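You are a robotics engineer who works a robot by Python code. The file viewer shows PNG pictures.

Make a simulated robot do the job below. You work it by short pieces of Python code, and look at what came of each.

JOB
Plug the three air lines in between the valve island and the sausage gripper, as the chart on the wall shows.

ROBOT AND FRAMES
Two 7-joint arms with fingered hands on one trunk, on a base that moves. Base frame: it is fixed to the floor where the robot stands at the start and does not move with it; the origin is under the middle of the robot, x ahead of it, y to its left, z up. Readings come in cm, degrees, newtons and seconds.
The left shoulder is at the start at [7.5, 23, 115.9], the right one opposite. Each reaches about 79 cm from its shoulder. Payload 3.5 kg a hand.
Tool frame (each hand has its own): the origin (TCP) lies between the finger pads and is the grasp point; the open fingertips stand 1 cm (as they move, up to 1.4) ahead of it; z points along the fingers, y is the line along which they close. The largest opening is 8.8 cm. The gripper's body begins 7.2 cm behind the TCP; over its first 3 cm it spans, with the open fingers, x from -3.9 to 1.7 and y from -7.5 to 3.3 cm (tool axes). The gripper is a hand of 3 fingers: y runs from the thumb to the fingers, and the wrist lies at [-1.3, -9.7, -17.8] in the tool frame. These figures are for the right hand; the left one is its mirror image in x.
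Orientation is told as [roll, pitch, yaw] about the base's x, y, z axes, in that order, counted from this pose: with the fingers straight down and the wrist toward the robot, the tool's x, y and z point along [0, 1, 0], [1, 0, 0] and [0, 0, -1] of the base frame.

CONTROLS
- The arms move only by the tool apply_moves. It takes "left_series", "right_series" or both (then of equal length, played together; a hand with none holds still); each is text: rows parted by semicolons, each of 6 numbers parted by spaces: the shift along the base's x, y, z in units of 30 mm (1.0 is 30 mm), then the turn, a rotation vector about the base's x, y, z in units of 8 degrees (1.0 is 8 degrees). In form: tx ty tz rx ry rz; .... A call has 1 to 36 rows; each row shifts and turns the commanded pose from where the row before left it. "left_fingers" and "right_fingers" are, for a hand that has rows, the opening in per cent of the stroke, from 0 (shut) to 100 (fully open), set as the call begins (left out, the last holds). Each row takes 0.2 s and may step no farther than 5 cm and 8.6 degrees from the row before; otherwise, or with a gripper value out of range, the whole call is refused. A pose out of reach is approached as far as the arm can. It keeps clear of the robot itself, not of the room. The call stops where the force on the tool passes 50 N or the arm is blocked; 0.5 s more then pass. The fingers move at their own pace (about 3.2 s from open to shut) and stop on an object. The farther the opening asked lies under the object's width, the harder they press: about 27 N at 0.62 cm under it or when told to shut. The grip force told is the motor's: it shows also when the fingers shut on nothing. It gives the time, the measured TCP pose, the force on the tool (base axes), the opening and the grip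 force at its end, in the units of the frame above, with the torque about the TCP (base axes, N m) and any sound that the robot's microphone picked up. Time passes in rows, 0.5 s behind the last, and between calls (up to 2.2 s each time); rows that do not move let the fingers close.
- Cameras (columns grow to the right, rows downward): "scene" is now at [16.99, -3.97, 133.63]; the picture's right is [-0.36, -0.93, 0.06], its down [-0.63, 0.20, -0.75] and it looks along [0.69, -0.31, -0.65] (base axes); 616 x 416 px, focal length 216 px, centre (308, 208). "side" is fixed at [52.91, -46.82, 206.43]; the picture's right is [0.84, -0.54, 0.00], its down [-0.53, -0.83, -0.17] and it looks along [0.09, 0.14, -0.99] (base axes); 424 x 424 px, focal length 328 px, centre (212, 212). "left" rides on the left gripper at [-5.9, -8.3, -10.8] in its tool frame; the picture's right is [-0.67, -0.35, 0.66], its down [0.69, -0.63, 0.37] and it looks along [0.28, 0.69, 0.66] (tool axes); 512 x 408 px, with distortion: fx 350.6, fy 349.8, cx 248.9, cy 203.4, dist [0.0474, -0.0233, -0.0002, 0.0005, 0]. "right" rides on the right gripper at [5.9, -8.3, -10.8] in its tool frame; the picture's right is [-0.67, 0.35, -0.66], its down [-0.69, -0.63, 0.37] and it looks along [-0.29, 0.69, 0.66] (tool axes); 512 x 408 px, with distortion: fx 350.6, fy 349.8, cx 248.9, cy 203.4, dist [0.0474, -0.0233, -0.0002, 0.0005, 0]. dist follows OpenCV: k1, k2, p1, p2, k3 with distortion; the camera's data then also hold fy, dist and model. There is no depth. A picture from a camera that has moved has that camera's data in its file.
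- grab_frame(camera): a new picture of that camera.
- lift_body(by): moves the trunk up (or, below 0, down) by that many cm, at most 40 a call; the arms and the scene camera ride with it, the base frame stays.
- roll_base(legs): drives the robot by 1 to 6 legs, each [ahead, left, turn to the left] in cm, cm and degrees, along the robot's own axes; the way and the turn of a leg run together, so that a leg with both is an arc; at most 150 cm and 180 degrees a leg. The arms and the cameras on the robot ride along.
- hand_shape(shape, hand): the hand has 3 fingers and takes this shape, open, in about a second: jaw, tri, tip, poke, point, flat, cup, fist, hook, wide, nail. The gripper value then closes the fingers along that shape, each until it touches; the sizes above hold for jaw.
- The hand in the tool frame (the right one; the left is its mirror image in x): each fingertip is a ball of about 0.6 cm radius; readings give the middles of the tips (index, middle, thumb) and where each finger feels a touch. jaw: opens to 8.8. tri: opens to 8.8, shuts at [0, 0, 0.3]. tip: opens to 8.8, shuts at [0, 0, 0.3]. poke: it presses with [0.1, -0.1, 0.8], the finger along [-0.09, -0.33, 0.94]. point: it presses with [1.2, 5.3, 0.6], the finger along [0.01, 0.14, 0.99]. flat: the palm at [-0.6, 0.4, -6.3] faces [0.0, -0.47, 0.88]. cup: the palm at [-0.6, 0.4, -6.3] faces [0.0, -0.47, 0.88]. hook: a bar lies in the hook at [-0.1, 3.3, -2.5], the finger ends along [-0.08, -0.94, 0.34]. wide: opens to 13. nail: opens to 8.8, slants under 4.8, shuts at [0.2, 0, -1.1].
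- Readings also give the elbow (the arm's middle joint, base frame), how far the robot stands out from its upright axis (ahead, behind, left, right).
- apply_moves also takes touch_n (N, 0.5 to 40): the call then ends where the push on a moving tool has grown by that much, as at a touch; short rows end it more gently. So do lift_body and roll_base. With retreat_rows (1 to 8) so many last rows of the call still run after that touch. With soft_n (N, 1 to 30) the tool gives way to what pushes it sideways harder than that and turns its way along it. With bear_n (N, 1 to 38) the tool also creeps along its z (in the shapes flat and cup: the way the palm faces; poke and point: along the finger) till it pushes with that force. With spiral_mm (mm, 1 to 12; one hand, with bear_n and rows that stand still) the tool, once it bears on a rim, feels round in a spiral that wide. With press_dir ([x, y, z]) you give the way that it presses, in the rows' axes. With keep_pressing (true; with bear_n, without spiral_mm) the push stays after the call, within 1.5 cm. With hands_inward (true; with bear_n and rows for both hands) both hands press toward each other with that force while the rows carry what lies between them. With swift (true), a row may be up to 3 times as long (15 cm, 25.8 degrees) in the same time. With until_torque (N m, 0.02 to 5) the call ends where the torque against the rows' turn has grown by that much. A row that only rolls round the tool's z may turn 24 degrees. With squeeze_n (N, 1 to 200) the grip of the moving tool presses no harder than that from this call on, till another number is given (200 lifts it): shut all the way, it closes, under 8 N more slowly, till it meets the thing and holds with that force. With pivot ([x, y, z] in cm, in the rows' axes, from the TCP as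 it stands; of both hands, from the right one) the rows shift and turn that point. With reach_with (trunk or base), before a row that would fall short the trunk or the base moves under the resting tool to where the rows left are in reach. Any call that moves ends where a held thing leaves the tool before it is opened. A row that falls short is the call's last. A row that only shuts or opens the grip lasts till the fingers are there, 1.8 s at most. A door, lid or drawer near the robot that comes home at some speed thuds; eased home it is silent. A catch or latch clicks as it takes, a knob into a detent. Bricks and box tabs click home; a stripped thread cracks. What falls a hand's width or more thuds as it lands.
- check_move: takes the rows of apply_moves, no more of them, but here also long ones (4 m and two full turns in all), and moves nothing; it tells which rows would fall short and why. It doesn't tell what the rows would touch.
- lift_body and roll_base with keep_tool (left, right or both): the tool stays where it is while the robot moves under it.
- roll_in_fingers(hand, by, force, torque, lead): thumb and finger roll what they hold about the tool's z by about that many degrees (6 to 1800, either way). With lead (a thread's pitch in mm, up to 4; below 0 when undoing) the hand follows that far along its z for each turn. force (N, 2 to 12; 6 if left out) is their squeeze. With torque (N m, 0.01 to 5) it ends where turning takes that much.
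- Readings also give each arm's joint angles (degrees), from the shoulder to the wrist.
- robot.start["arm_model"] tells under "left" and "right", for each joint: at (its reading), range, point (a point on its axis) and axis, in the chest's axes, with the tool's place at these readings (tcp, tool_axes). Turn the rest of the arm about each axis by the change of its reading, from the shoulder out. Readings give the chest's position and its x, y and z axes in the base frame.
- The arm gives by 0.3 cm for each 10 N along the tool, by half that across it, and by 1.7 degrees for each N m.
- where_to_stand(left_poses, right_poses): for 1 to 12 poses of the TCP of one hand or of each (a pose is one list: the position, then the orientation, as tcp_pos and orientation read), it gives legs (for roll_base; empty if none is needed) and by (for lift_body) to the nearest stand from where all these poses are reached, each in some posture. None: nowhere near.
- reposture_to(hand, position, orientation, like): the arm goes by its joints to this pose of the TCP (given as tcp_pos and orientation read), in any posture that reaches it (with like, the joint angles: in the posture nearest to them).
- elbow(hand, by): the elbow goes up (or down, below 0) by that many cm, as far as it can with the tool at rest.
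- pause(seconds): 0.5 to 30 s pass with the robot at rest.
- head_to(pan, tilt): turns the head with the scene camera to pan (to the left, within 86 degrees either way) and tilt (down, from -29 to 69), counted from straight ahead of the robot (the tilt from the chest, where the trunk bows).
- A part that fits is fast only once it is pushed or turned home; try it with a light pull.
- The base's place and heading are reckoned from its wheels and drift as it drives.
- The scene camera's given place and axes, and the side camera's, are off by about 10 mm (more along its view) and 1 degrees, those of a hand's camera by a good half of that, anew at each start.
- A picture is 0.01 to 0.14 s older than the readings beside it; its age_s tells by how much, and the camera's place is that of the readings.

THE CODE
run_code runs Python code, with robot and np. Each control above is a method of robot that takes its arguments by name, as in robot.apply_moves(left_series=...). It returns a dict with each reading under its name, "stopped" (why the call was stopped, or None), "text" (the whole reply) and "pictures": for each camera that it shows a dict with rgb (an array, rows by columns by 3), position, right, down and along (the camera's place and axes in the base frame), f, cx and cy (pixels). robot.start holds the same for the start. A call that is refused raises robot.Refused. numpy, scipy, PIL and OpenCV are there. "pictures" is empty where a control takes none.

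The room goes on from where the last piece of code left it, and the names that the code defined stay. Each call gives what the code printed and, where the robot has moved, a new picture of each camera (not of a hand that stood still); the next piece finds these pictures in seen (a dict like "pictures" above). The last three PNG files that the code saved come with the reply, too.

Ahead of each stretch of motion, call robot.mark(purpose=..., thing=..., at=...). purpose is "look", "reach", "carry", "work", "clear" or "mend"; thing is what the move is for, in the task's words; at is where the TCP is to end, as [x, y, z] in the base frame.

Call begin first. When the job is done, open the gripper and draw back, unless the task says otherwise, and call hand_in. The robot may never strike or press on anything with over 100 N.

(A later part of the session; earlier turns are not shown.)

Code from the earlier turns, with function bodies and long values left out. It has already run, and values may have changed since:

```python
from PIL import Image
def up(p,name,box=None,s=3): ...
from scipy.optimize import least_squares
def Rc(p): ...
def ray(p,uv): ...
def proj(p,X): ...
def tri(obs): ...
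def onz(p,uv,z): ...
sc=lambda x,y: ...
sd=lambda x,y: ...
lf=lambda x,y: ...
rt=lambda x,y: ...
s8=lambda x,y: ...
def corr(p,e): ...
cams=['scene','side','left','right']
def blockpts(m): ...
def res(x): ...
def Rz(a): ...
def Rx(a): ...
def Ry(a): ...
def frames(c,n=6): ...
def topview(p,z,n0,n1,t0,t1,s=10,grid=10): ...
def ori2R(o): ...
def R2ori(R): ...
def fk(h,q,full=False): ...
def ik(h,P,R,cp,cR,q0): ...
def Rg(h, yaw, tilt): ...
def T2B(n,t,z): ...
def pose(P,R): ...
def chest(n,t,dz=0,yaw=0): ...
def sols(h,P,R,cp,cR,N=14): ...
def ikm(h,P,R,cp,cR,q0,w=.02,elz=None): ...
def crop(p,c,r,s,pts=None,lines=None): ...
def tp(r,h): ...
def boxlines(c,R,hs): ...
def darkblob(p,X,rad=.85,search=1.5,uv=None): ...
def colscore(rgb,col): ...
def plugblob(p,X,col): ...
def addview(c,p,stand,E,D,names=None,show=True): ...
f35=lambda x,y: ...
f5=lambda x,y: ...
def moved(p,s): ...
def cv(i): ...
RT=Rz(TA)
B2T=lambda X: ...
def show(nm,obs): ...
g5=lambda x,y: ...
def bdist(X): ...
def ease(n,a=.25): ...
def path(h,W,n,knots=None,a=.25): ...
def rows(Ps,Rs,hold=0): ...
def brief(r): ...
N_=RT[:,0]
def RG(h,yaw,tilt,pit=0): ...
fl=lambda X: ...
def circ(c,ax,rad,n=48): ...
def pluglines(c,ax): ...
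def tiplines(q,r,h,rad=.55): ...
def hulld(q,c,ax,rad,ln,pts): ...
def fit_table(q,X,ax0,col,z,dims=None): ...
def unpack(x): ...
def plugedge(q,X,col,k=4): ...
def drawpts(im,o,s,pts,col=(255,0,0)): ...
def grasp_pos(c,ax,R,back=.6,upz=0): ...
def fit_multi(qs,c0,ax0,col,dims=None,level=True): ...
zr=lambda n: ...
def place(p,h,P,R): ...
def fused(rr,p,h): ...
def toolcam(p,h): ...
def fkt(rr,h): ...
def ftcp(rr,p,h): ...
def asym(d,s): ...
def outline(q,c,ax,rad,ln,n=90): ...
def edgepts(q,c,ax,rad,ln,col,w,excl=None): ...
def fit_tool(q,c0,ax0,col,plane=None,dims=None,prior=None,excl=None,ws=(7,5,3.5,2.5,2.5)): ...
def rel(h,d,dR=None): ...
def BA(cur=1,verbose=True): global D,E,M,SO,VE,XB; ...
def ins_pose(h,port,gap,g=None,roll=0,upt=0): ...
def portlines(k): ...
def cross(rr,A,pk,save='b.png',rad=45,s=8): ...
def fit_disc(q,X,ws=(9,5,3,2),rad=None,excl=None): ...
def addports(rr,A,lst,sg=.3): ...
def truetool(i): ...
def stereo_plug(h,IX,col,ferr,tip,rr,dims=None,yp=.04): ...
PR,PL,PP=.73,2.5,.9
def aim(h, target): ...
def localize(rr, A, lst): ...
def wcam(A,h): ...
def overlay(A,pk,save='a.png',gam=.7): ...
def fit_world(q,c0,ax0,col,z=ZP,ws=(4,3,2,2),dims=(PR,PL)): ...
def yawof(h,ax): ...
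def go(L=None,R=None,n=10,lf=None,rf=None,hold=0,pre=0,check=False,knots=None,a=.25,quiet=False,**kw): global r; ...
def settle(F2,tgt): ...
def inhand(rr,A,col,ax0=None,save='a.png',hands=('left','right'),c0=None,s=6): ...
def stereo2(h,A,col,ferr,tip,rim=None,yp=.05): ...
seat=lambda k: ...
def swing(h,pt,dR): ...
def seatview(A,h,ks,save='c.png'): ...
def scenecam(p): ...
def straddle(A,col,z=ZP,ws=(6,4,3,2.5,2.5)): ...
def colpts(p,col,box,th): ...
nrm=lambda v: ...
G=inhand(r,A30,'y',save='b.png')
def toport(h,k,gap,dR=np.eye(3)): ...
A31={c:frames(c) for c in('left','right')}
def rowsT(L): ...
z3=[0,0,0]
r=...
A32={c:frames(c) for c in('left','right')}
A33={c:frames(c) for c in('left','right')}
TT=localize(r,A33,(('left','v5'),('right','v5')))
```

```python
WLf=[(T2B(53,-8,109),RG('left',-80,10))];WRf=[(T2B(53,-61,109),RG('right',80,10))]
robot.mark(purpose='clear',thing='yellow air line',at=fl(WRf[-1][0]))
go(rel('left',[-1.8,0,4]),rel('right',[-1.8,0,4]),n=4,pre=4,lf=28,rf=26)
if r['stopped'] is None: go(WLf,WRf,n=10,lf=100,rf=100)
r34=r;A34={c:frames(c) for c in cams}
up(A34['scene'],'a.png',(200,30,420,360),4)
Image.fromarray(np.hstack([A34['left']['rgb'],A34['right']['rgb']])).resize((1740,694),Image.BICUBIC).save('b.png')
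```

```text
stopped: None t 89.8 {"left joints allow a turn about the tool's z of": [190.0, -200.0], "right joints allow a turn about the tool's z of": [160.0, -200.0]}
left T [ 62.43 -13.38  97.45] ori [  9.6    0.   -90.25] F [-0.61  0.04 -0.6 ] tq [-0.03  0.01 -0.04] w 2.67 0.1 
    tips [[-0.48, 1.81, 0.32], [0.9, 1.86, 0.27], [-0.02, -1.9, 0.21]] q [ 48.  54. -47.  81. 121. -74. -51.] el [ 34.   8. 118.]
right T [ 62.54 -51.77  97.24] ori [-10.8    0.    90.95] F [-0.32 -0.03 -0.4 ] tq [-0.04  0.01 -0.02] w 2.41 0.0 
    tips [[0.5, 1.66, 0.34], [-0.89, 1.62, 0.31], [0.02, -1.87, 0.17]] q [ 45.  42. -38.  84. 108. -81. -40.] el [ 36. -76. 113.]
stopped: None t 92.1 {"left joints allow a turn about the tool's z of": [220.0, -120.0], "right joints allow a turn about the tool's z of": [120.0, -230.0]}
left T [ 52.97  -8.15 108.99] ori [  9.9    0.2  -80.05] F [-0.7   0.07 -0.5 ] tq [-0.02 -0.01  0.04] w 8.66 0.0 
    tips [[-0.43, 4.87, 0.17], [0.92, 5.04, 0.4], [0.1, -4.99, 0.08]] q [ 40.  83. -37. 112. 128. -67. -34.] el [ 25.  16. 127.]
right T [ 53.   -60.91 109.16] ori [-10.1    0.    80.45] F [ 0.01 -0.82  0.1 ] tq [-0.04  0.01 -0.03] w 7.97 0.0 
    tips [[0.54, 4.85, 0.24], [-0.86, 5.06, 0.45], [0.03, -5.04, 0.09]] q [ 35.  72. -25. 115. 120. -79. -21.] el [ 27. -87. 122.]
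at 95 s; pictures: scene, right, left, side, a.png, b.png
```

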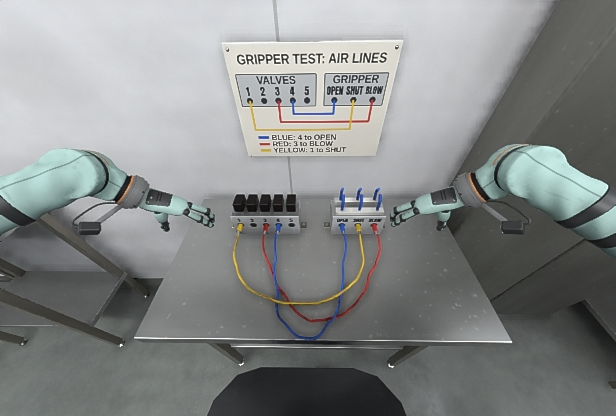

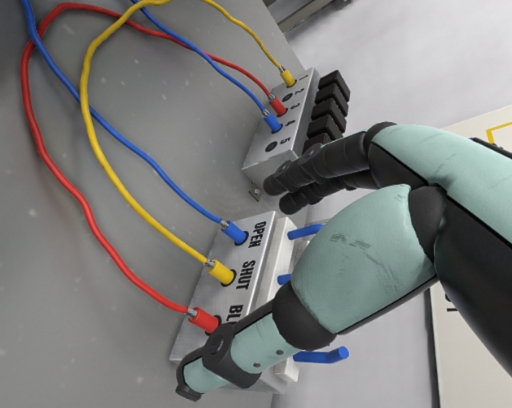

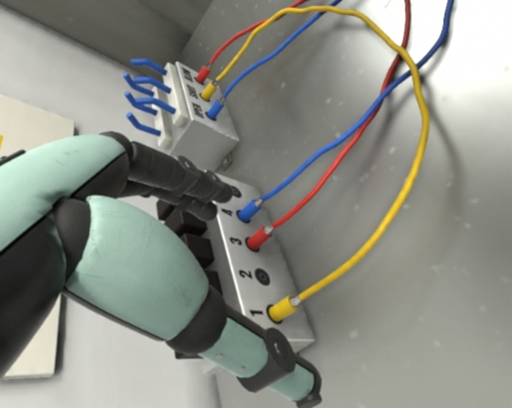

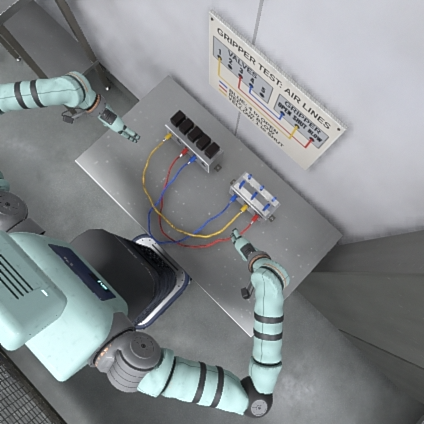

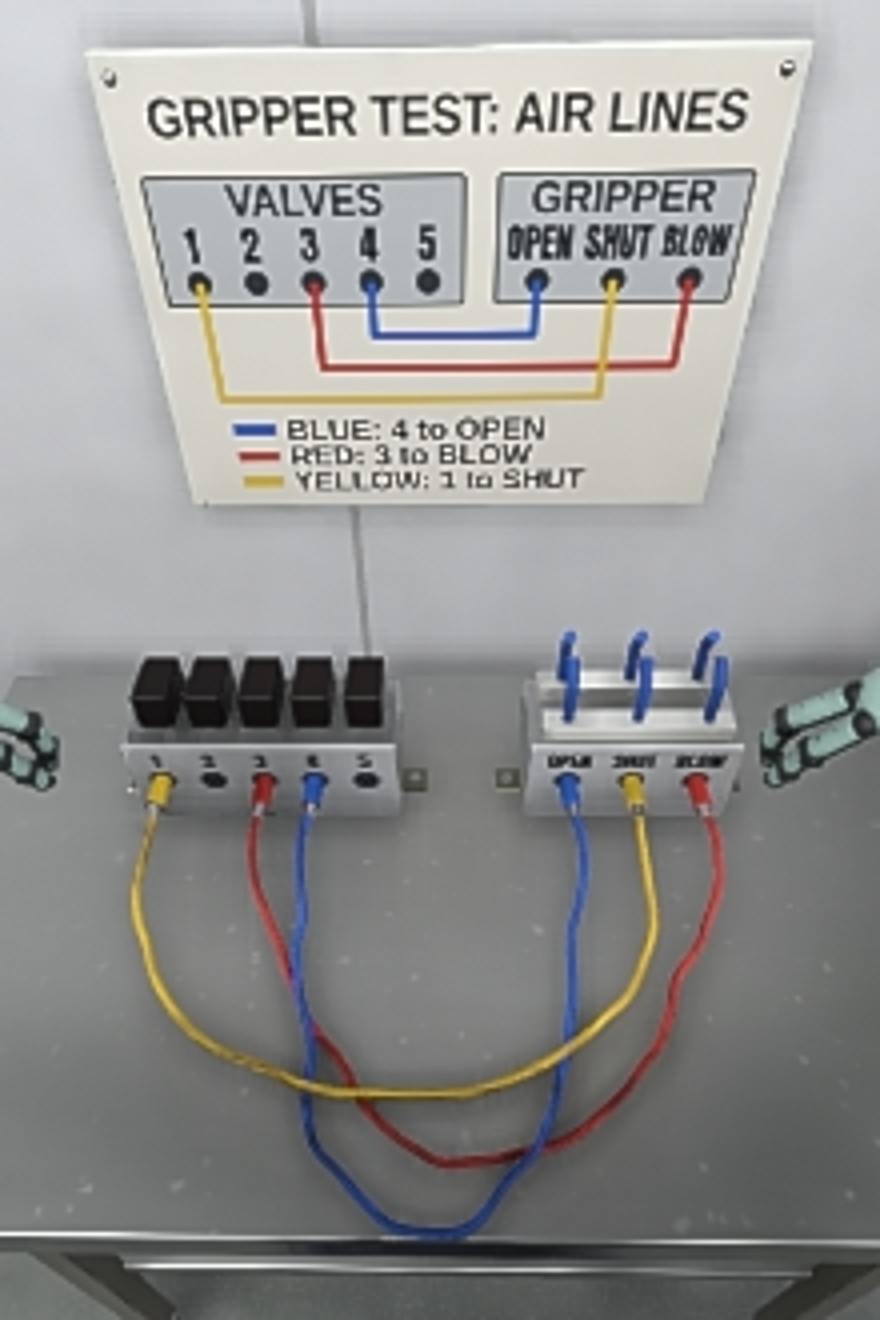

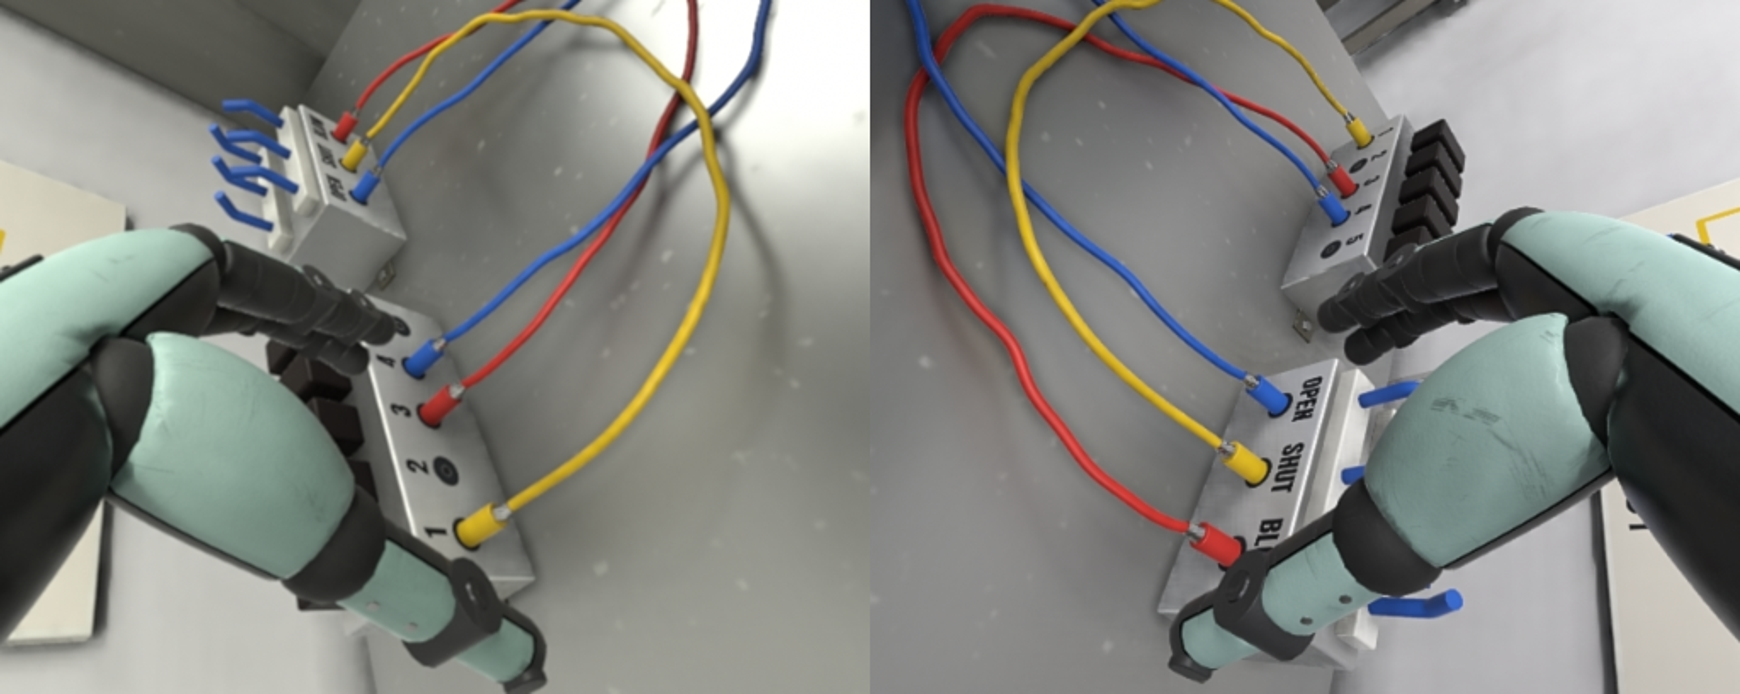

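```python
TT=localize(r,A34,(('left','v2'),('right','v2'),('right','v5')))
for k,col in(('v1','y'),('v3','r'),('v4','b'),('open','b'),('shut','y'),('blow','r')):
    qs=[wcam(A34,h) for h in('left','right')];x=np.zeros(5)
    get=lambda x:(seat(k)[0]+RT@x[:3],nrm(RT@[1,x[3],x[4]]))
    for w in(4,3,2,2):
        pts=[edgepts(q,*get(x),PR,PL,col,w) for q in qs]
        x=least_squares(lambda x:np.concatenate([hulld(q,*get(x),PR,PL,p) for q,p in zip(qs,pts)]),x,loss='cauchy',f_scale=w/5).x
    c,ax=get(x);print(k,'barrel front minus port',B2T(c+ax*PL/2-D[k]),'angles',np.degrees(x[3:]))
```

```text
left v2 [-0.23 -0.06] 72 0.99
  corr [ 0.04  0.09 -0.02] [ 0.1  -0.03  0.1 ]
right v2 [0.28 0.01] 65 0.97
right v5 [0.21 0.  ] 67 0.96
  corr [ 0.02 -0.03 -0.03] [-0.09 -0.   -0.08]
v1 barrel front minus port [-0.07  0.02  0.02] angles [-2.16  1.71]
v3 barrel front minus port [-0.08 -0.    0.04] angles [0.32 1.09]
v4 barrel front minus port [-0.07  0.03  0.05] angles [-2.46  1.18]
open barrel front minus port [-0.14 -0.04  0.07] angles [2.96 1.3 ]
shut barrel front minus port [-0.11 -0.06  0.12] angles [1.19 2.96]
blow barrel front minus port [-0.12 -0.02  0.05] angles [3.3  0.73]
at 95 s; pictures: none, as the robot has not moved
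```

Request:
hand_in()

```text
Handed in.
```

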